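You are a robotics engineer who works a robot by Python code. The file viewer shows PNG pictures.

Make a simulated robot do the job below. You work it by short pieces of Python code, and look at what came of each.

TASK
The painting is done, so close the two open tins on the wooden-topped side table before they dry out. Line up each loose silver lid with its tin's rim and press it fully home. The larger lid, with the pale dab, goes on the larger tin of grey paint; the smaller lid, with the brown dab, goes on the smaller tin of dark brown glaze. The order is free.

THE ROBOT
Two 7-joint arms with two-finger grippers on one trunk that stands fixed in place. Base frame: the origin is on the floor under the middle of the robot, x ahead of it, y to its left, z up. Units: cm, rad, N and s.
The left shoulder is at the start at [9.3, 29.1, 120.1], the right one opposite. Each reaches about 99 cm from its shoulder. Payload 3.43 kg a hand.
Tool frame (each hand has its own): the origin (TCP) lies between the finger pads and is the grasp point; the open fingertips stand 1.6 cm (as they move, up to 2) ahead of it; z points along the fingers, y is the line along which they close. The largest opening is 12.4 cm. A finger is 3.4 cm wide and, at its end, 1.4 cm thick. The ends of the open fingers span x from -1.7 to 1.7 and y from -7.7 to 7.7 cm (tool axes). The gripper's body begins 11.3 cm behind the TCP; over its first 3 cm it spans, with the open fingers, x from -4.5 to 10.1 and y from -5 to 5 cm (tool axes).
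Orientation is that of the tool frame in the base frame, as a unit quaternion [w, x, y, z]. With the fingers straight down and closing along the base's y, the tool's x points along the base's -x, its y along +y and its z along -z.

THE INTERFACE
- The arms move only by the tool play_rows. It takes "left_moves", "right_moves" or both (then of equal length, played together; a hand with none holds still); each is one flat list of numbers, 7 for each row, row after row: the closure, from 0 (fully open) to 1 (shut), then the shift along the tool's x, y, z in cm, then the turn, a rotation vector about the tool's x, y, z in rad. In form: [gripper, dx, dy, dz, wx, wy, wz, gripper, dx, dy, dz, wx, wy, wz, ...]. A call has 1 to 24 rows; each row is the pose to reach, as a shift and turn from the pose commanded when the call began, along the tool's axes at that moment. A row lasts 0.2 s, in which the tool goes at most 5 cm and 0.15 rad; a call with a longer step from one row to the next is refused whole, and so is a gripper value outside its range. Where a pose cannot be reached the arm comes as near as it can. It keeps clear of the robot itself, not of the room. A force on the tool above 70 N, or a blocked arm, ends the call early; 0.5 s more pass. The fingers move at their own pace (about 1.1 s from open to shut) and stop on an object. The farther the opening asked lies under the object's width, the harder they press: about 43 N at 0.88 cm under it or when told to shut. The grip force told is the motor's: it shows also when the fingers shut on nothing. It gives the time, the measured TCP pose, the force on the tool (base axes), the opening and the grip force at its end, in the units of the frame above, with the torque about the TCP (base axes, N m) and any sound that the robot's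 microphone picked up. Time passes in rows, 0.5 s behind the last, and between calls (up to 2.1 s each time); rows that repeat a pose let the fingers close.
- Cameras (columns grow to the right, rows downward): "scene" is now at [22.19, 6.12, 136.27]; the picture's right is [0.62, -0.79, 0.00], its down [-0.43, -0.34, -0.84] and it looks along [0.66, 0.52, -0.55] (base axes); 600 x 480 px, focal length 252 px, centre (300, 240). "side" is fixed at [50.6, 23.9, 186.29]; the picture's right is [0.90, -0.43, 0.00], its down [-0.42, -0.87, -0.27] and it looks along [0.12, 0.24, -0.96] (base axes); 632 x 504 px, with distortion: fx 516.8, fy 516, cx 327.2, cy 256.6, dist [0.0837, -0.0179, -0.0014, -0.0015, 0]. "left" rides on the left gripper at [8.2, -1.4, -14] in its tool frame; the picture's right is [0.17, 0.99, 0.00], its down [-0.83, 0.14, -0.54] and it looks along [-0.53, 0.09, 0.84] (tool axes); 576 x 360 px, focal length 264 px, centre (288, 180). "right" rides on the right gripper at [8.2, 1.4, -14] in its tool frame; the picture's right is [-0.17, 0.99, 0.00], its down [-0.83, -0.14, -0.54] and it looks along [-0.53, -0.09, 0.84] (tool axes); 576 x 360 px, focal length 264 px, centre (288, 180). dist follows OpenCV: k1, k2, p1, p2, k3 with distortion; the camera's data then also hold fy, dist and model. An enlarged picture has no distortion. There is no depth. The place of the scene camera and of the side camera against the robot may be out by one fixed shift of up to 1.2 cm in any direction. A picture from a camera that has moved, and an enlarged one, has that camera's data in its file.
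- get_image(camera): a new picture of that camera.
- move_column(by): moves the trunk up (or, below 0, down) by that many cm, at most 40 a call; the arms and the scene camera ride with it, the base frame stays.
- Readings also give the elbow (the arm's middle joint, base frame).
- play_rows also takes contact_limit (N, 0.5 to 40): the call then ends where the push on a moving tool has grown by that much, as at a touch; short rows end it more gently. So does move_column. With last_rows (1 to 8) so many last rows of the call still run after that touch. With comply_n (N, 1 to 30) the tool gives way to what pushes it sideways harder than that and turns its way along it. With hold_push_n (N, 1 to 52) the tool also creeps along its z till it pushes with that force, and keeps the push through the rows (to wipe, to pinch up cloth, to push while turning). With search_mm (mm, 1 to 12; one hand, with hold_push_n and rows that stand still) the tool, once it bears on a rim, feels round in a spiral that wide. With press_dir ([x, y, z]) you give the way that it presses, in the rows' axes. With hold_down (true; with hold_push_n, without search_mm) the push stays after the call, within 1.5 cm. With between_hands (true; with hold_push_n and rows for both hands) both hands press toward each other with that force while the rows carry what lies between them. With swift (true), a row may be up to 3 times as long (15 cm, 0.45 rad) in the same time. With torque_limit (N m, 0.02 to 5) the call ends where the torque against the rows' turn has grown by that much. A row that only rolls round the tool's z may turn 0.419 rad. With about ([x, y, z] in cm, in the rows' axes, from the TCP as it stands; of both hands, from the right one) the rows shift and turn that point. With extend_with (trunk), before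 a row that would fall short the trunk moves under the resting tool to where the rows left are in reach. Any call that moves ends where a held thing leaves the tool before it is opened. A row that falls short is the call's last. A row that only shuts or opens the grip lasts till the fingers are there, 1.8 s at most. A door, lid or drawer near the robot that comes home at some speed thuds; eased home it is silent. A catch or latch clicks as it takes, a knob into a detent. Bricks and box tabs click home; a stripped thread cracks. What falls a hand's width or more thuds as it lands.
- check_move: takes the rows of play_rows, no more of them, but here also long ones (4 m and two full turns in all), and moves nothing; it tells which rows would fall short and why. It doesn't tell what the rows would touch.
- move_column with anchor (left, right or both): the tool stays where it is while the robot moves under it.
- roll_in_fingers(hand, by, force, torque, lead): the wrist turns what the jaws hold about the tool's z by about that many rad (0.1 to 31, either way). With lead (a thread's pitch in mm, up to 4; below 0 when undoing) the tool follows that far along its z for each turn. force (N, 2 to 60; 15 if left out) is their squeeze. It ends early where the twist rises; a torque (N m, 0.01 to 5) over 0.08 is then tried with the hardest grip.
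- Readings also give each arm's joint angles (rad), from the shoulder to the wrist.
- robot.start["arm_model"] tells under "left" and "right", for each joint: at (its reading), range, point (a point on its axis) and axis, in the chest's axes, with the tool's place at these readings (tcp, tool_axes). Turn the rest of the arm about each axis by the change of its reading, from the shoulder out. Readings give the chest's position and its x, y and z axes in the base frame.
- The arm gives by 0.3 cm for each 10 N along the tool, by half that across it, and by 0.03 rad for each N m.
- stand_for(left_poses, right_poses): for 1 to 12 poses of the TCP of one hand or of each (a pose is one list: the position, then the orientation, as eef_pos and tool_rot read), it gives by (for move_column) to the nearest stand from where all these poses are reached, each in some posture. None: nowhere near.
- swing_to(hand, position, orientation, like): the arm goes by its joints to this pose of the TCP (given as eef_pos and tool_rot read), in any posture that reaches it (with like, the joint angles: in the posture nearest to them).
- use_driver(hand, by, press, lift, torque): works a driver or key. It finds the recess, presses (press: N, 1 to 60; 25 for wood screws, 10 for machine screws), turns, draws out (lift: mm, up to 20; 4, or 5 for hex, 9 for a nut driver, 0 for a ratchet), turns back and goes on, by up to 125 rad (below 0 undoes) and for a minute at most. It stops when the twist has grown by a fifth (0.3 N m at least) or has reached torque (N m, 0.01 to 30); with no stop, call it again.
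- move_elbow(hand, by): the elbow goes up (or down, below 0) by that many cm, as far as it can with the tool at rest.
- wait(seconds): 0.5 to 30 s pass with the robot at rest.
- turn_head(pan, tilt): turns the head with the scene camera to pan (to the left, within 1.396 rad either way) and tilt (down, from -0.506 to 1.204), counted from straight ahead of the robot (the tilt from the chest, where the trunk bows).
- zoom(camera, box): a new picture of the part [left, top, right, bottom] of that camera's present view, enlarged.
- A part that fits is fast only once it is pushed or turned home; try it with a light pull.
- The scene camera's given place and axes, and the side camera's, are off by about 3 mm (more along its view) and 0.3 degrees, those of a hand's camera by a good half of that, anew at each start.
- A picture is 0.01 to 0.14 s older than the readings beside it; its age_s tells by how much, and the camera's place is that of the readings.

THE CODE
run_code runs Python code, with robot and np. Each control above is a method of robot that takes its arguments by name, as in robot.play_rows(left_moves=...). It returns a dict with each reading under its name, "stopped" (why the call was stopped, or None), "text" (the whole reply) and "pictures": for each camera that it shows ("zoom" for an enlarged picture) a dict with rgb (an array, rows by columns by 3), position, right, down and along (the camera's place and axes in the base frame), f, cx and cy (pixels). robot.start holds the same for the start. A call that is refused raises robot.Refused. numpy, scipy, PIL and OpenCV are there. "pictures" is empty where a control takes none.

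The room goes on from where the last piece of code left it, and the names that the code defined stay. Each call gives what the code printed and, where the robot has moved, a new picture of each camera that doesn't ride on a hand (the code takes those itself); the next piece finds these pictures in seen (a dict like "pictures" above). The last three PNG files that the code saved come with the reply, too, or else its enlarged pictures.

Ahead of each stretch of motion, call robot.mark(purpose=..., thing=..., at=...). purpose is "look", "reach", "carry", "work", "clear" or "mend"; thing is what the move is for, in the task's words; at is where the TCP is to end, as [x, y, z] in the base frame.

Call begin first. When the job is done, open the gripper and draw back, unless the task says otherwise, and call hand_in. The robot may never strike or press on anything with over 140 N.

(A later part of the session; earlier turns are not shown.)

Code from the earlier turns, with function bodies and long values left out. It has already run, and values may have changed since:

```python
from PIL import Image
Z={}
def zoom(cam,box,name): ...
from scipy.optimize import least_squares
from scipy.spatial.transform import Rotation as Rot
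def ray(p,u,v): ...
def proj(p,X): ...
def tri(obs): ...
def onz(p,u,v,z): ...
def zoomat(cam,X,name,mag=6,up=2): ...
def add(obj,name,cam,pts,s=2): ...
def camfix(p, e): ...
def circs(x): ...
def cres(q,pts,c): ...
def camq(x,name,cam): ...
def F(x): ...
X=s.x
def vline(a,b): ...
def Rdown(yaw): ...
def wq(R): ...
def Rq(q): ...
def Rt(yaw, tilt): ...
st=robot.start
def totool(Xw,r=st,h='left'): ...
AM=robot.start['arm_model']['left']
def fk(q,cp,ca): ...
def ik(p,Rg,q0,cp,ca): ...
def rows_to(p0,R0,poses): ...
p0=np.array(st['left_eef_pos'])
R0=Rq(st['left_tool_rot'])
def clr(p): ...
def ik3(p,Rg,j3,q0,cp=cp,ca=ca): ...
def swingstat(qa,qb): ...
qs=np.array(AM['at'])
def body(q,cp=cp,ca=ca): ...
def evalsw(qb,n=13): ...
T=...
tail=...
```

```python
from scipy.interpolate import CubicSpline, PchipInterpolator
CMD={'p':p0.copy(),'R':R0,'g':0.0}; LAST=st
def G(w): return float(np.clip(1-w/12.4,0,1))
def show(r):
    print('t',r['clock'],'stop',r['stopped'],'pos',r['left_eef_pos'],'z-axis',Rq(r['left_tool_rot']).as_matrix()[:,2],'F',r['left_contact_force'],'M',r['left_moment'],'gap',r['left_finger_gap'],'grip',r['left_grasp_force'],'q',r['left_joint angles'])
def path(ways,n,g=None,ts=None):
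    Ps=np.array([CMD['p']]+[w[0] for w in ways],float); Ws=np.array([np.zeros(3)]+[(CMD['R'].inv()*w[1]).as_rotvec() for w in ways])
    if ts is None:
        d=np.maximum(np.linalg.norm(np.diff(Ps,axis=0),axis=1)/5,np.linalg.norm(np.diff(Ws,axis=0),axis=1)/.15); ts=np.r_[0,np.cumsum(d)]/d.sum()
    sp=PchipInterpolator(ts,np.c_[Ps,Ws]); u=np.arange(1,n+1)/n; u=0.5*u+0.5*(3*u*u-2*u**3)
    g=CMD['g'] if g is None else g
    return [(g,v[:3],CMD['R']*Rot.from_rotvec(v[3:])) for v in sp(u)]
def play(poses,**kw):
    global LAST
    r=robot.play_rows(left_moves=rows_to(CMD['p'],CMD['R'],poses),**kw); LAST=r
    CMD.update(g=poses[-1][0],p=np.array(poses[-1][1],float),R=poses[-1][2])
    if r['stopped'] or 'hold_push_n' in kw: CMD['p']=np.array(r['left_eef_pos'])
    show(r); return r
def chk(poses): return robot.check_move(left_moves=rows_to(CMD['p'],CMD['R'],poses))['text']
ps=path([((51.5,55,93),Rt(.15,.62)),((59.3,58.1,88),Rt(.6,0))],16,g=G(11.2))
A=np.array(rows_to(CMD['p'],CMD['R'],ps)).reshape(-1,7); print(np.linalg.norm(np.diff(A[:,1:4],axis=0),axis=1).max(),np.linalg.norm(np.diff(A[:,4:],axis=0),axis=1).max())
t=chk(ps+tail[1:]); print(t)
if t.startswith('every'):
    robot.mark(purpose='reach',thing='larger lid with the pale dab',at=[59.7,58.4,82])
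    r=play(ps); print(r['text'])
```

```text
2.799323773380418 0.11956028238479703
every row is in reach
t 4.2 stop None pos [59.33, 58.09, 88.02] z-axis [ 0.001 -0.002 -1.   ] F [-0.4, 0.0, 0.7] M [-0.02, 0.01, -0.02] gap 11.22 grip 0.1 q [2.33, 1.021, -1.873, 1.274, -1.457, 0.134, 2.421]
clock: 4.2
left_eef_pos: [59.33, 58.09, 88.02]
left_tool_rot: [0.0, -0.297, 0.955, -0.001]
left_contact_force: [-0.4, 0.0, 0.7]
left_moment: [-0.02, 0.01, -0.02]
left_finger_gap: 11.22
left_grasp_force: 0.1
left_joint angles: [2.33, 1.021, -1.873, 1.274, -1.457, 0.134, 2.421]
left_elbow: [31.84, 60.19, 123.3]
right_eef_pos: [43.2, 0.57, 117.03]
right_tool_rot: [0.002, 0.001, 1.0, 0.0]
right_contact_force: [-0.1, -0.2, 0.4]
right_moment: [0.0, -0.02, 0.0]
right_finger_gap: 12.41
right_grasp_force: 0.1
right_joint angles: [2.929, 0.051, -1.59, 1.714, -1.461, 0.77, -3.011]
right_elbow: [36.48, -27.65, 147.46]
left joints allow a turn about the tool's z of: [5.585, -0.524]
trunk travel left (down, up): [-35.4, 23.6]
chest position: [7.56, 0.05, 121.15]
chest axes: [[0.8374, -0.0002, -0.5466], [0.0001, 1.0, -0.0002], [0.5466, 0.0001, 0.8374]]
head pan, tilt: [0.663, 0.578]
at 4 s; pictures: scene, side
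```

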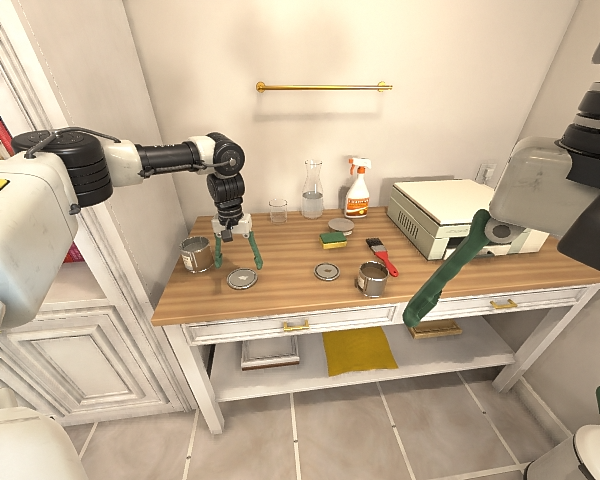

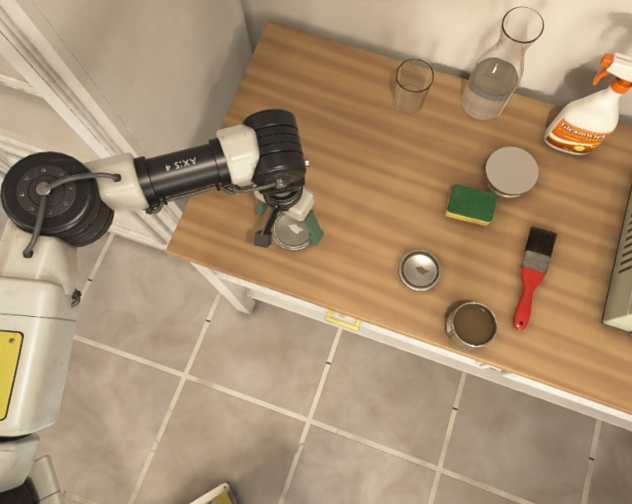

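```python
def grab(cam,name):
    p=robot.get_image(camera=cam)['pictures'][cam]; Z[name]=p
    im=Image.fromarray(p['rgb']); im.resize((im.width*2,im.height*2),Image.BICUBIC).save(name+'.png'); return p
R1=LAST
grab('left','l1')
zoomat('left',[59.7,58.4,80.8],'l1A',mag=2.6)
zoomat('left',[56,76.6,85],'l1T',mag=1.8)
```

```text
at 4 s; pictures: l1.png, l1A.png, l1T.png
```

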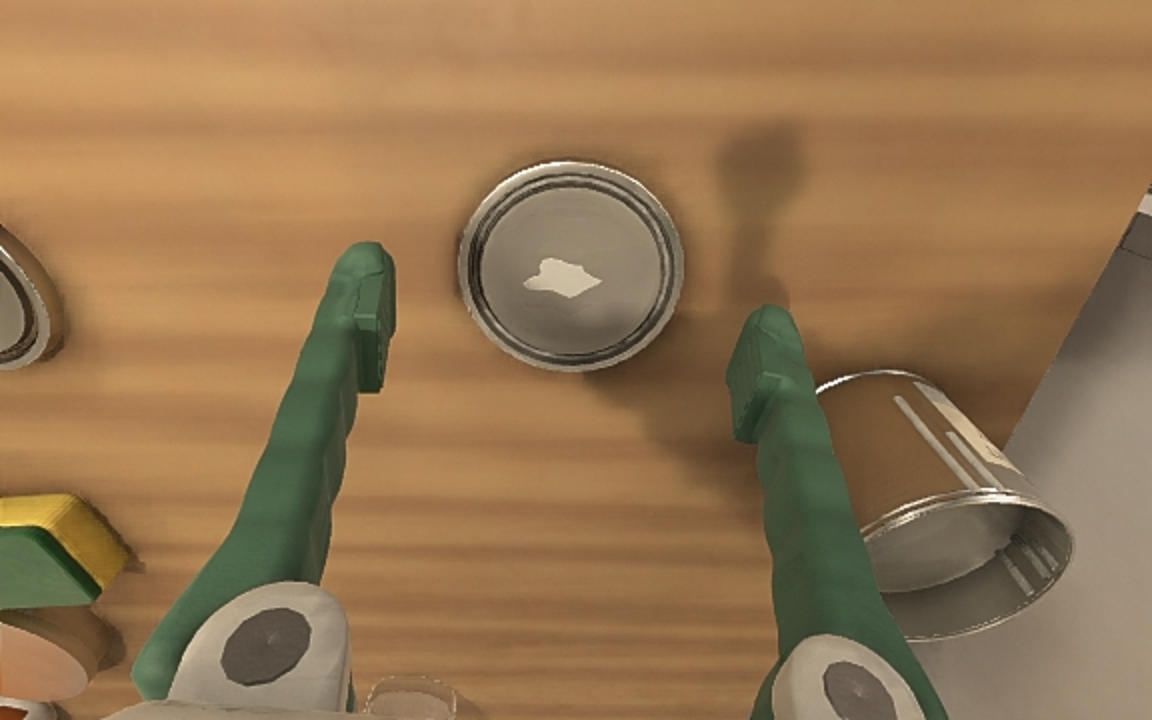

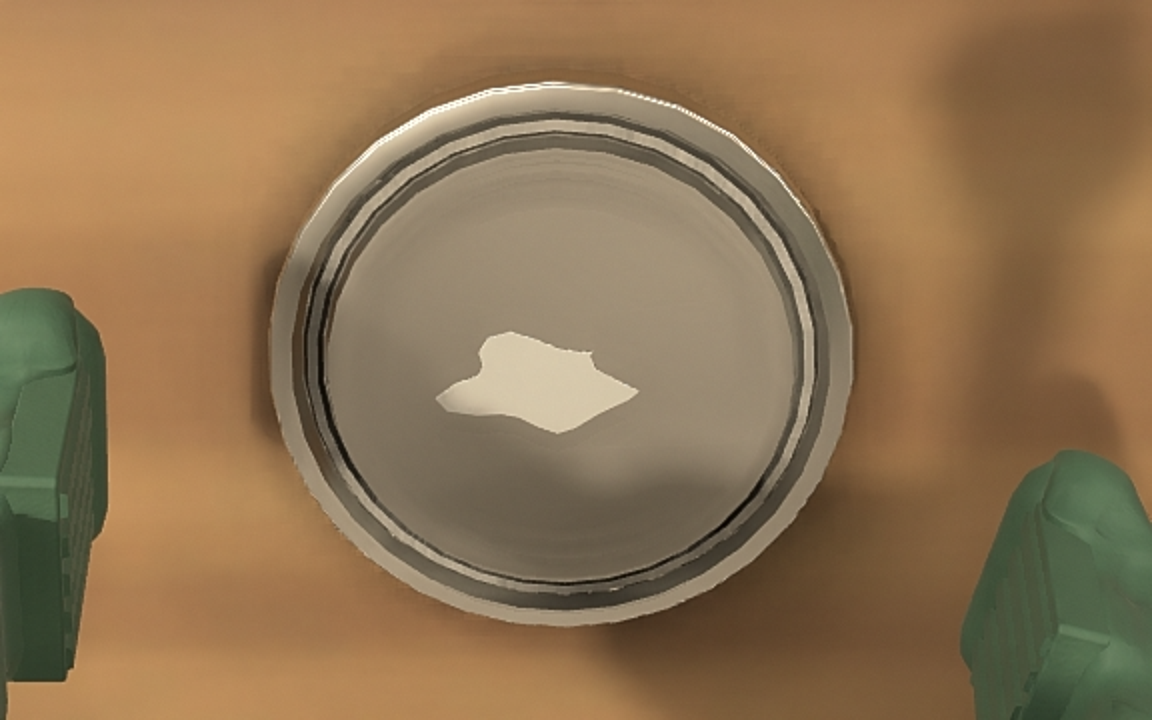

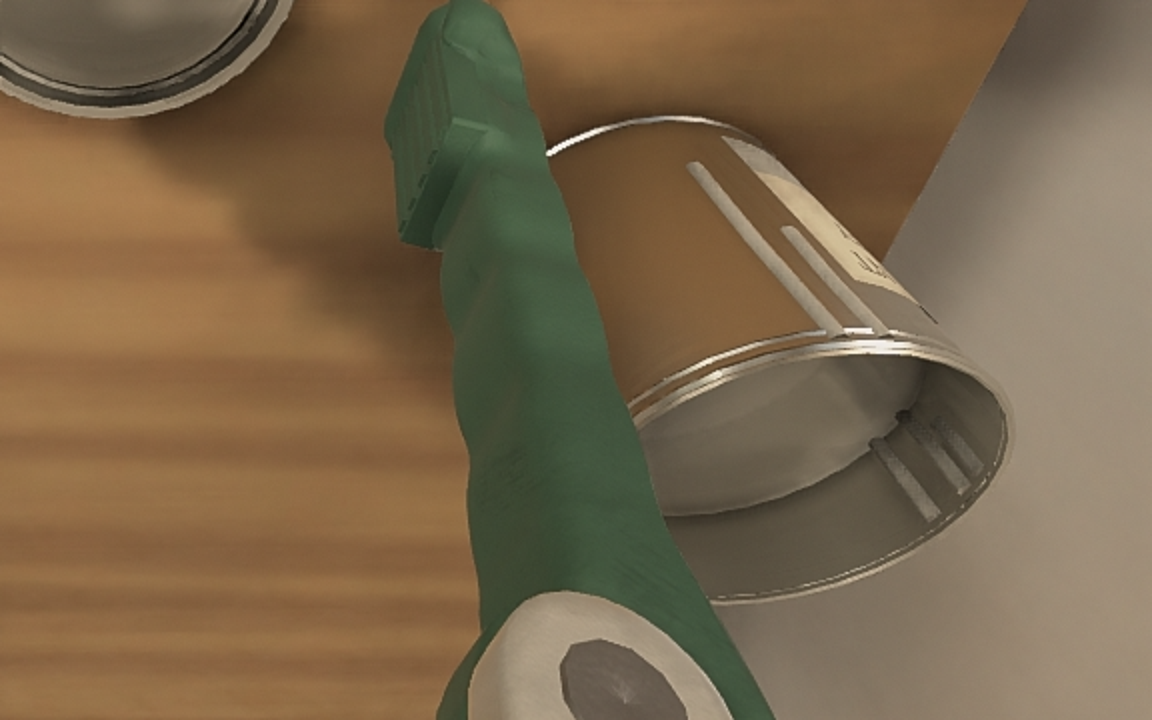

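```python
add('LA','l1A','left',[(560,81),(680,105),(775,172),(835,258),(853,360),(828,470),(765,556),(670,610),(560,626),(450,606),(355,548),(293,460),(270,350),(297,240),(365,152),(450,101)])
add('TA','l1T','left',[(645,417),(720,377),(800,353),(880,348),(950,360),(998,392),(1010,435),(985,490),(920,548),(830,585),(730,601)])
add('TAb','l1T','left',[(552,152),(600,130),(670,118),(730,126)])
s=least_squares(F,X); X=s.x
sd=np.sqrt(np.diag(np.linalg.inv(s.jac.T@s.jac)))
for k,v in circs(X).items(): print(k,np.array(v))
print(sd[:18]); print(X[18:42].reshape(4,6),X[42:]); print(np.sqrt(np.mean(s.fun**2)))
```

```text
LA [59.932 58.853 80.849  4.865]
LAb [59.932 58.853 80.045  4.865]
LB [79.687 39.131 80.886  4.372]
LBb [79.687 39.131 80.045  4.372]
TA [56.211 77.054 88.446  4.618]
TAb [56.211 77.054 80.145  4.688]
TB [82.268 24.454 86.89   4.14 ]
TBb [82.268 24.454 80.145  4.21 ]
[0.183 0.064 0.054 0.024 0.012 0.106 0.087 0.027 0.011 0.056 0.05  0.028 0.012 0.133 0.109 0.025 0.011 0.015]
[[ 0.03  -0.03   0.387 -0.001 -0.001  0.002]
 [ 0.08  -0.04   0.013 -0.001  0.     0.   ]
 [ 0.464  0.097  0.045  0.003 -0.003 -0.001]
 [ 0.255  0.022  0.031  0.004  0.    -0.003]] [ 0.52   0.035 -0.508]
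0.9882443650014945
at 4 s; pictures: none, as the robot has not moved
```

```python
LA=np.array([59.93,58.85]); RA=Rt(.6,0)
robot.mark(purpose='reach',thing='larger lid with the pale dab',at=[*LA,81.9])
r=play(path([((*LA,84.5),RA),((*LA,82.6),RA)],4,g=G(10.7)))
r=play([(G(10.7),(*LA,z),RA) for z in np.arange(82.45,81.3,-0.12)],contact_limit=3)
print(r['text'][:600])
```

```text
t 5.4 stop None pos [60.11, 58.84, 82.55] z-axis [-0.006  0.    -1.   ] F [0.4, 0.8, 0.7] M [0.0, -0.01, 0.03] gap 10.7 grip 0.1 q [2.295, 0.979, -2.03, 1.222, -1.283, 0.192, 2.424]
t 7.6 stop stopped in row 9 (left hand): the force on the tool changed by as much as was asked; the commanded pose now lies on the row's line, as far along as the tool got pos [60.0, 58.75, 81.84] z-axis [-0.004 -0.001 -1.   ] F [0.2, -0.5, -0.1] M [-0.01, 0.03, -0.01] gap 10.7 grip 0.0 q [2.276, 0.983, -2.023, 1.223, -1.267, 0.185, 2.426]
clock: 7.6
left_eef_pos: [60.0, 58.75, 81.84]
left_tool_rot: [-0.002, -0.297, 0.955, 0.0]
left_contact_force: [0.2, -0.5, -0.1]
left_moment: [-0.01, 0.03, -0.01]
left_finger_gap: 10.7
left_grasp_force: 0.0
left_joint angles: [2.276, 0.983, -2.023, 1.223, -1.267, 0.185, 2.426]
left_elbow: [32.89, 59.46, 121.51]
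right_eef_pos: [43.36, 0.68, 116.96]
right_tool_rot: [0.002, 0.001, 1.0, 0.0]
right_contact_force: [-0.9, 0.0, -0.8]
right_moment: [-0.01, -0.01, -0.03]
right_finger_gap: 12.41
right_grasp_force: 0.1
right_joint angles: [2.927, 0.051, -1.59, 1.714, -1.459, 0.768, -3.011]
right_elbow: [36
at 8 s; pictures: scene, side
```

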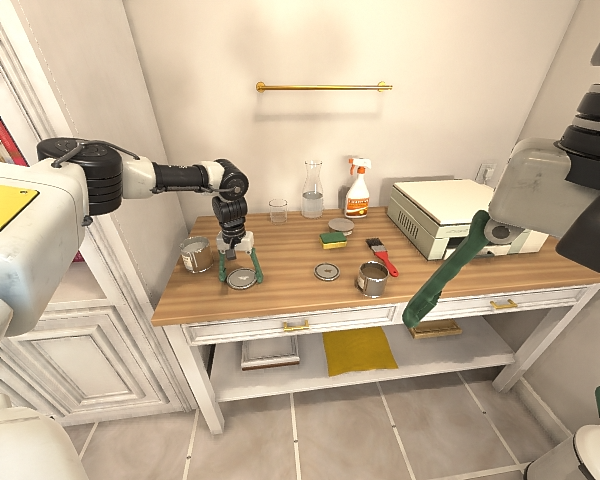

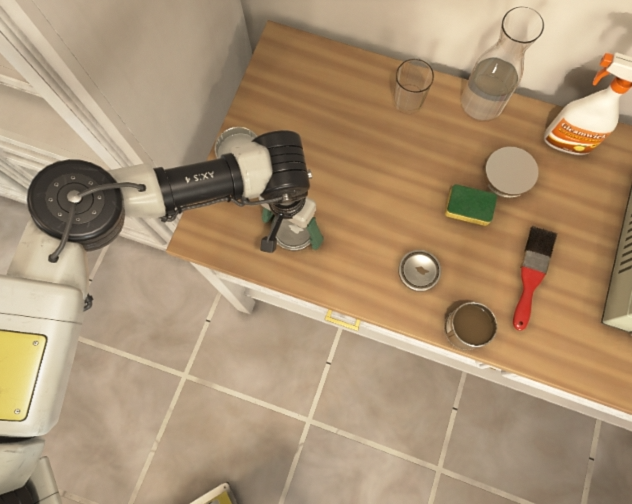

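```python
CMD['p']=np.array([*LA,81.84])
R2=LAST
zoomat('left',[*LA,80.8],'l2A',mag=2)
zoomat('scene',[*LA,81],'c2A',mag=9)
```

```text
at 8 s; pictures: l2A.png, c2A.png
```

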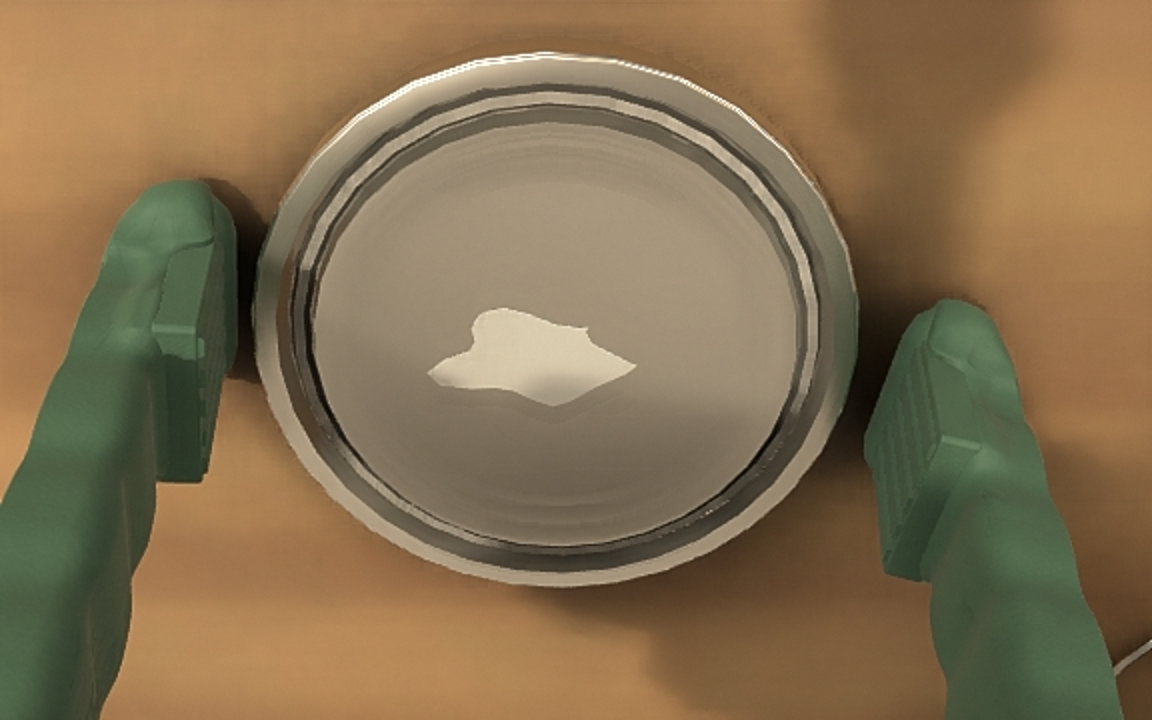

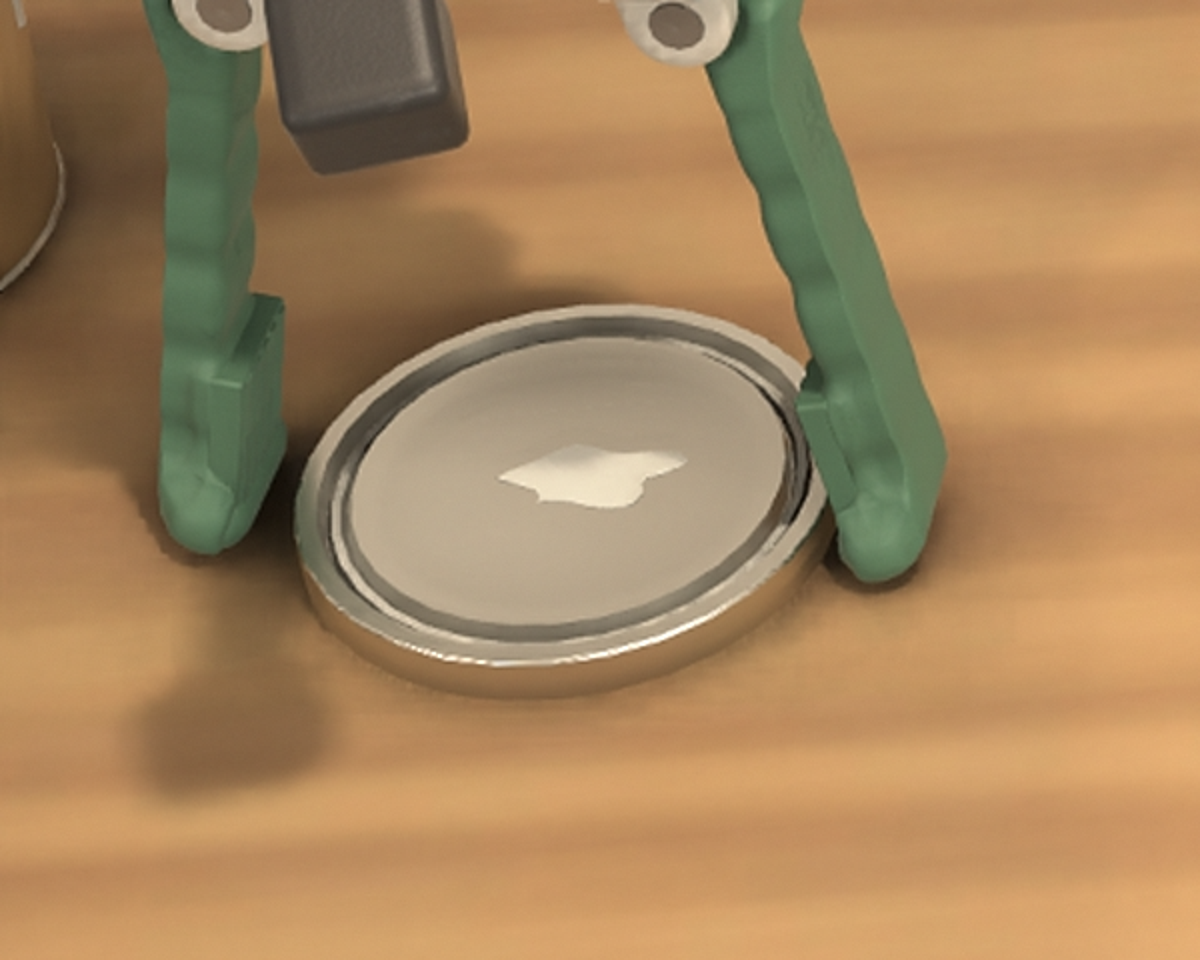

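```python
add('LA','l2A','left',[(550,51),(680,77),(780,145),(843,235),(858,320),(835,420),(770,508),(670,568),(560,587),(450,568),(350,512),(280,420),(254,310),(280,205),(350,120),(440,70)])
def play(poses,**kw):
    global LAST
    r=robot.play_rows(left_moves=rows_to(CMD['p'],CMD['R'],poses),**kw); LAST=r
    a=CMD['p'].copy(); b=np.array(poses[-1][1],float); m=np.array(r['left_eef_pos'])
    CMD.update(g=poses[-1][0],p=b,R=poses[-1][2])
    if r['stopped'] and np.linalg.norm(b-a)>1e-6:
        d=(b-a)/np.linalg.norm(b-a); CMD['p']=a+d*((m-a)@d)
    show(r)
    extra=[l for l in r['text'].split('\n') if not l.startswith(('left_','right_','clock','trunk','chest','head','left joints'))]
    if extra: print(extra)
    return r
robot.mark(purpose='reach',thing='larger lid with the pale dab',at=[*LA,81.88])
r=play([(G(9.9),(*LA,81.88),RA),(G(9.15),(*LA,81.88),RA),(G(9.15),(*LA,81.88),RA)])
R3=LAST
zoomat('left',[*LA,80.8],'l3A',mag=2)
zoomat('scene',[*LA,81],'c3A',mag=9)
```

```text
t 9.1 stop None pos [60.0, 58.9, 81.84] z-axis [-0.001 -0.004 -1.   ] F [-0.6, -0.6, -0.6] M [-0.03, -0.02, -0.02] gap 9.71 grip 20.9 q [2.276, 0.979, -2.023, 1.218, -1.269, 0.187, 2.424]
at 9 s; pictures: scene, side, l3A.png, c3A.png
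```

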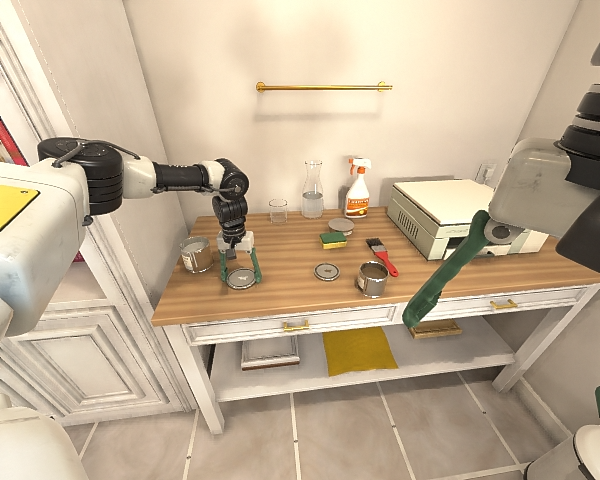

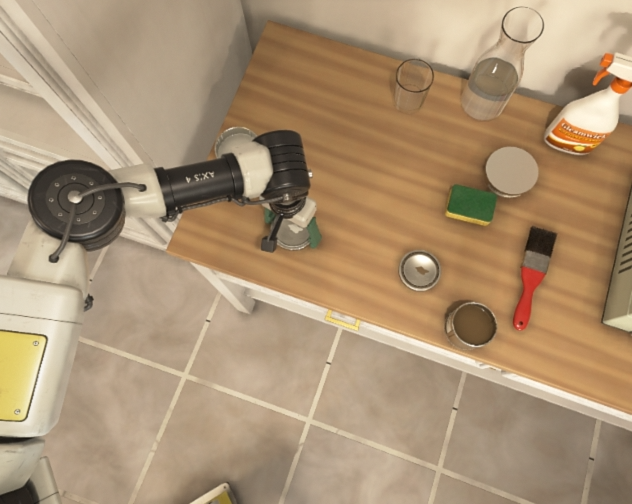

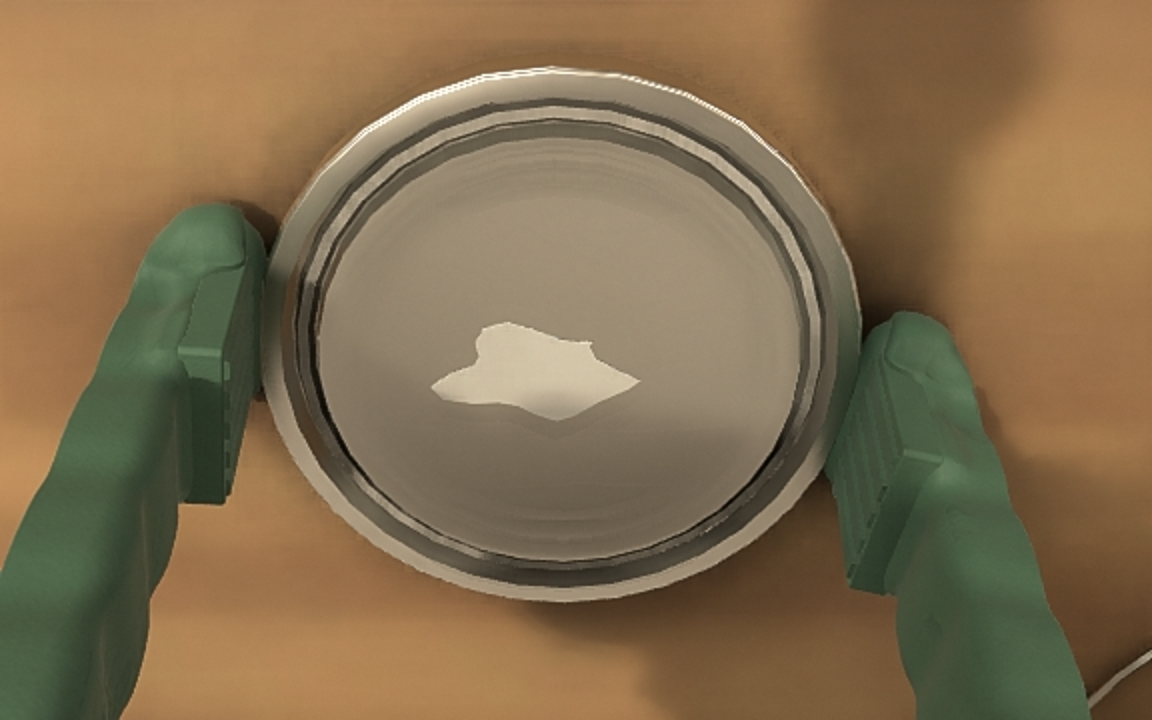

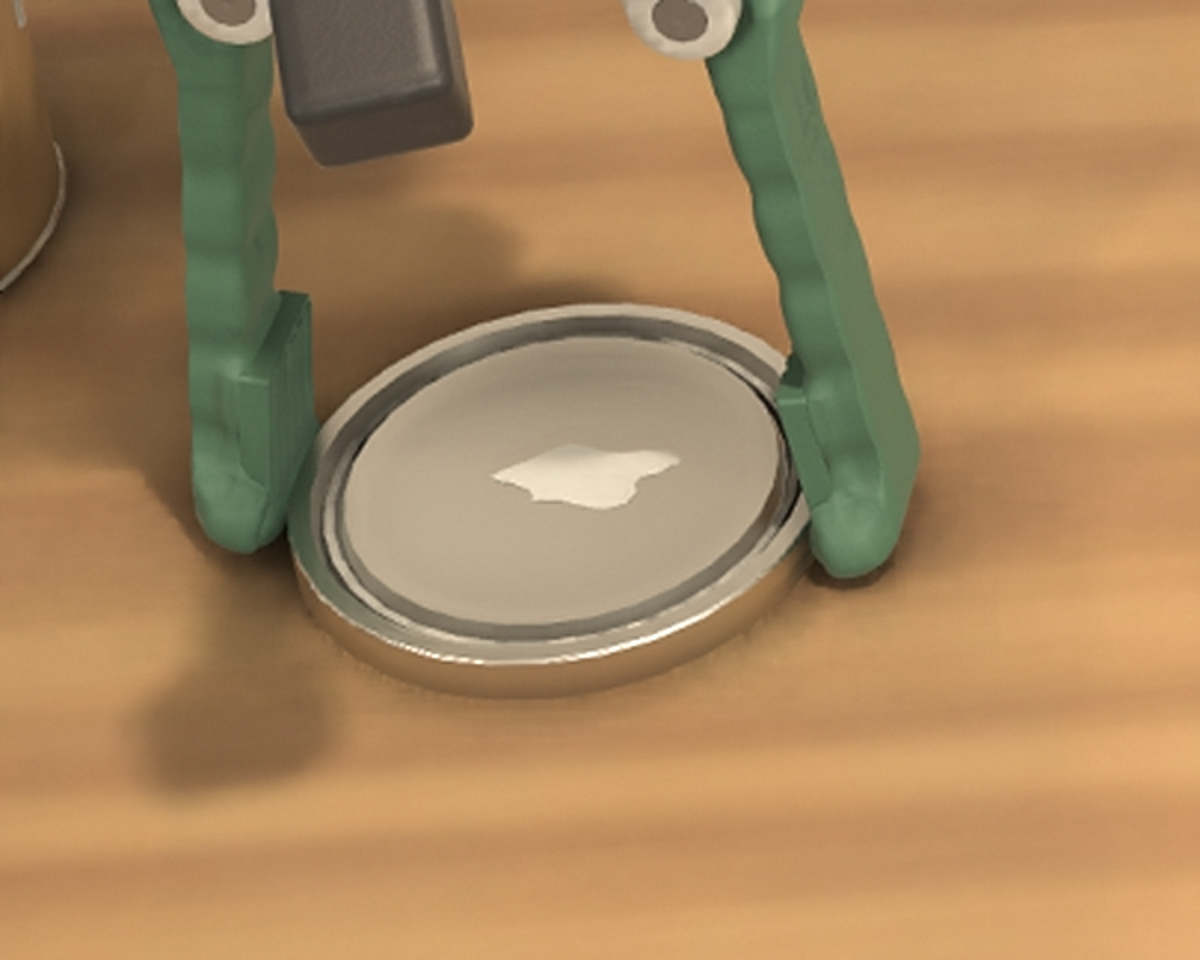

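```python
s=least_squares(F,X); X=s.x
for k,v in circs(X).items(): print(k,np.array(v))
TA=np.array(circs(X)['TA'][:2])
ps=path([((59.8,59.5,87),RA),((58.7,65,92.6),RA),((56.8,74,92.8),RA),((*TA,92.0),RA)],13)
t=chk(ps);print(t)
if t.startswith('every'):
    robot.mark(purpose='carry',thing='larger lid with the pale dab',at=[*TA,90.2])
    r=play(ps); R4=LAST
    zoomat('left',[*TA,90],'l4A',mag=1.8)
    zoomat('scene',[*TA,87],'c4A',mag=8)
    zoomat('side',[*TA,87],'s4A',mag=6)
```

```text
LA [59.882 58.857 80.83   4.867]
LAb [59.882 58.857 80.023  4.867]
LB [79.669 39.145 80.863  4.373]
LBb [79.669 39.145 80.023  4.373]
TA [56.148 77.067 88.44   4.62 ]
TAb [56.148 77.067 80.123  4.692]
TB [82.27  24.465 86.866  4.142]
TBb [82.27  24.465 80.123  4.214]
every row is in reach
t 12.2 stop None pos [56.08, 77.09, 92.06] z-axis [-0.003 -0.005 -1.   ] F [0.1, -0.5, 0.1] M [0.02, -0.01, 0.01] gap 9.71 grip 20.7 q [2.443, 0.89, -2.461, 0.555, -1.37, 0.654, 1.82]
at 12 s; pictures: scene, side, l4A.png, c4A.png, s4A.png
```

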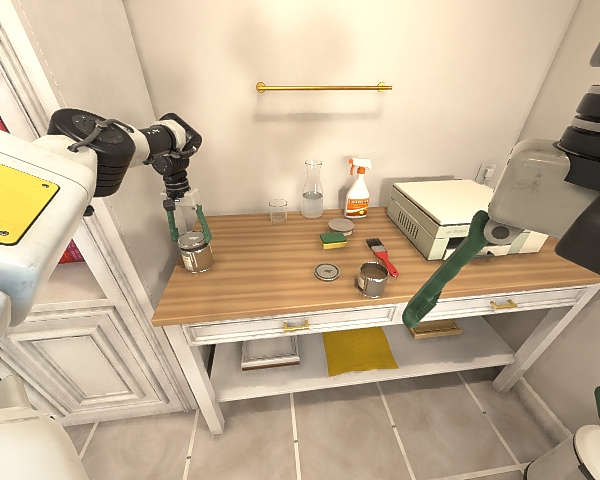

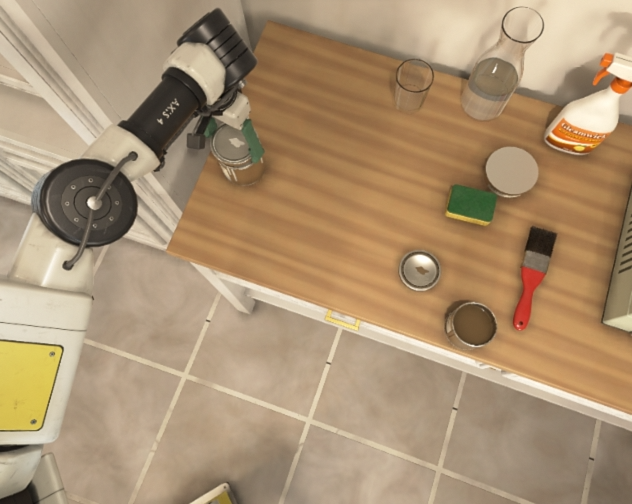

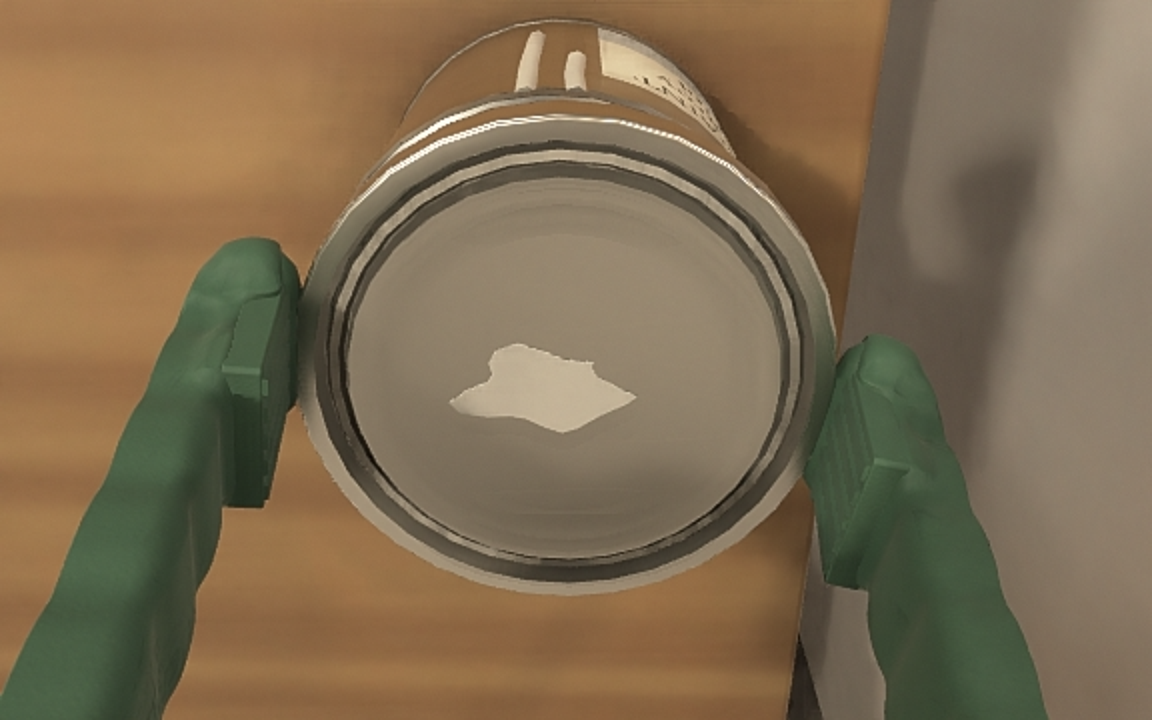

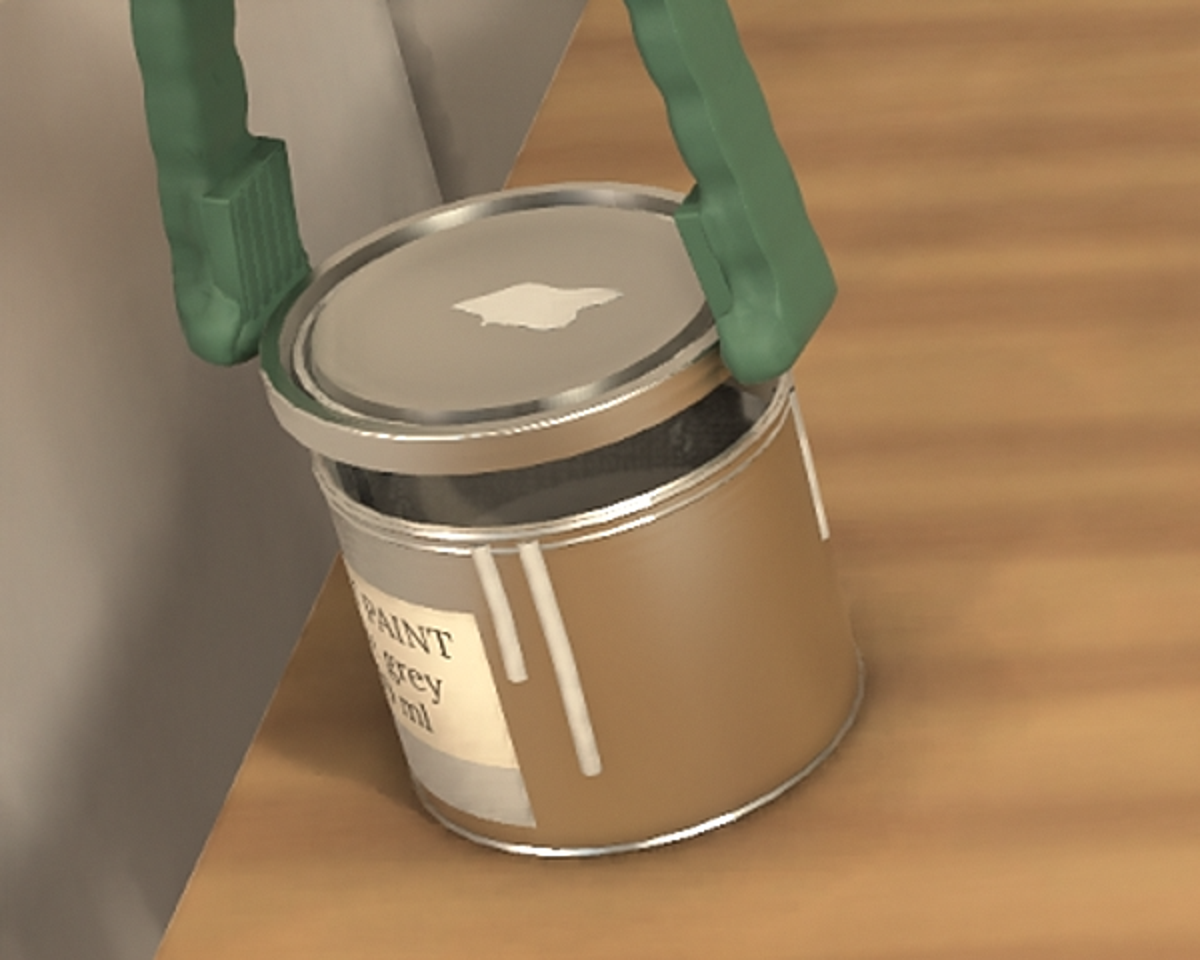

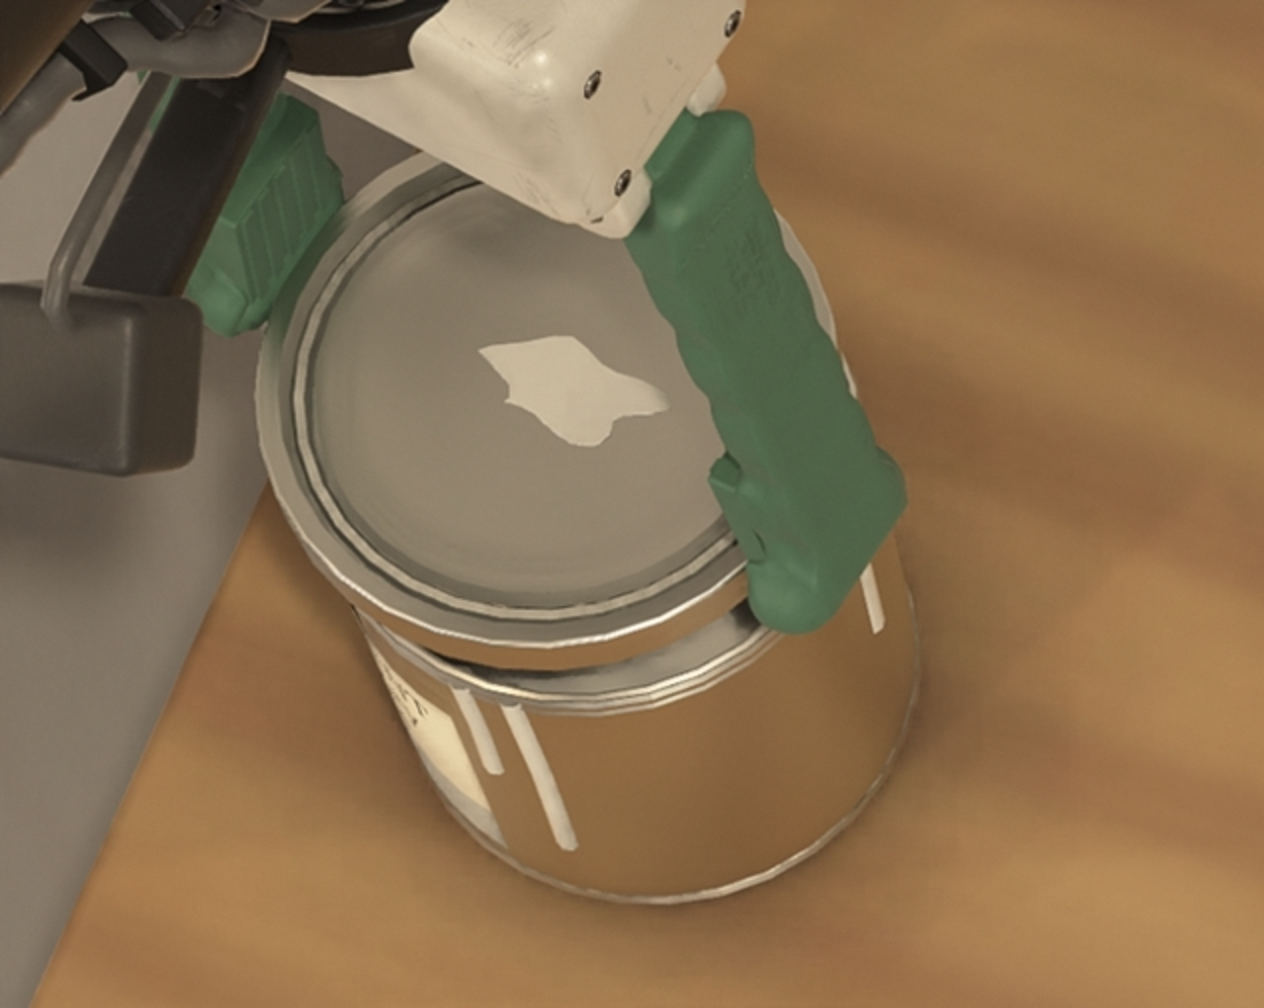

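```python
def fit3(obs,c0,rad,tilt=True,fixz=None):
    def f(x):
        c=np.array([x[0],x[1],x[2] if fixz is None else fixz]); n=np.array([x[3],x[4],1.]) if tilt else np.array([0,0,1.]); n/=np.linalg.norm(n); r=[]
        for q,pts in obs:
            for u,v in np.array(pts)/2:
                o,d=ray(q,u,v); Xp=o+d*((c-o)@n)/(d@n); r.append(np.linalg.norm(Xp-c)-rad)
        return np.r_[r,1e-4*(x-np.r_[c0,0,0])]
    s=least_squares(f,np.r_[c0,0,0]); return s.x,round(float(np.sqrt(np.mean(s.fun**2))),3)
l4,c4,s4=camq(X,'l4A','left'),camq(X,'c4A','scene'),camq(X,'s4A','side')
oL=[(l4,[(560,114),(670,133),(760,190),(820,270),(836,345),(800,478),(745,540),(660,582),(565,596),(460,577),(370,520),(315,445),(298,350),(325,245),(380,182),(460,133)]),
    (c4,[(580,181),(670,190),(480,194),(390,224),(310,275),(265,335),(275,388),(340,427),(440,440),(550,426),(640,394),(710,353)]),
    (s4,[(415,155),(345,205),(275,305),(256,400),(280,500),(345,584),(440,634),(540,649),(640,632),(730,584),(835,335),(800,245)])]
print('lid',fit3(oL,[*TA,91],4.867)); print('lid fixed cams',fit3(oL[1:],[*TA,91],4.867)); print('lid hand',fit3(oL[:1],[*TA,91],4.867,tilt=False))
oT=[(c4,[(318,465),(360,512),(440,535),(540,530),(640,502),(730,452),(780,400)]),(s4,[(420,655),(510,691),(600,701),(690,682),(760,642)])]
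print('rim',fit3(oT,[*TA,88.44],4.62,tilt=False,fixz=88.44))
oB=[(l4,[(410,105),(450,58),(500,28),(560,18),(620,31),(680,68)]),(c4,[(420,795),(480,838),(570,853),(680,835),(780,790),(850,722)]),(s4,[(520,857),(590,891),(670,901),(760,878),(850,818),(905,730),(919,660)])]
for o in oB: print('bot',fit3([o],[*TA,80.12],4.692,tilt=False,fixz=80.123))
```

```text
lid (array([56.043, 77.26 , 90.921, -0.01 , -0.012]), 0.066)
lid fixed cams (array([55.957, 77.121, 91.006, -0.002, -0.009]), 0.022)
lid hand (array([56.095, 77.303, 91.024,  0.   ,  0.   ]), 0.018)
rim (array([56.127, 77.037, 88.44 ,  0.   ,  0.   ]), 0.045)
bot (array([56.298, 77.077, 80.12 ,  0.   ,  0.   ]), 0.012)
bot (array([56.171, 77.147, 80.12 ,  0.   ,  0.   ]), 0.019)
bot (array([56.222, 77.065, 80.12 ,  0.   ,  0.   ]), 0.033)
at 12 s; pictures: none, as the robot has not moved
```

```python
PA=TA+[0.19,-0.09]
robot.mark(purpose='carry',thing='larger lid with the pale dab',at=[*PA,90.2])
r=play(path([((*PA,90.65),RA)],3)); R5=LAST
zoomat('left',[*TA,89],'l5A',mag=1.8)
zoomat('scene',[*TA,87],'c5A',mag=10)
zoomat('side',[*TA,87],'s5A',mag=7)
```

```text
t 13.2 stop None pos [56.33, 76.92, 90.51] z-axis [-0.003 -0.005 -1.   ] F [0.5, 0.4, -0.2] M [0.02, -0.01, -0.01] gap 9.71 grip 20.2 q [2.416, 0.899, -2.429, 0.567, -1.349, 0.632, 1.84]
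at 13 s; pictures: scene, side, l5A.png, c5A.png, s5A.png
```

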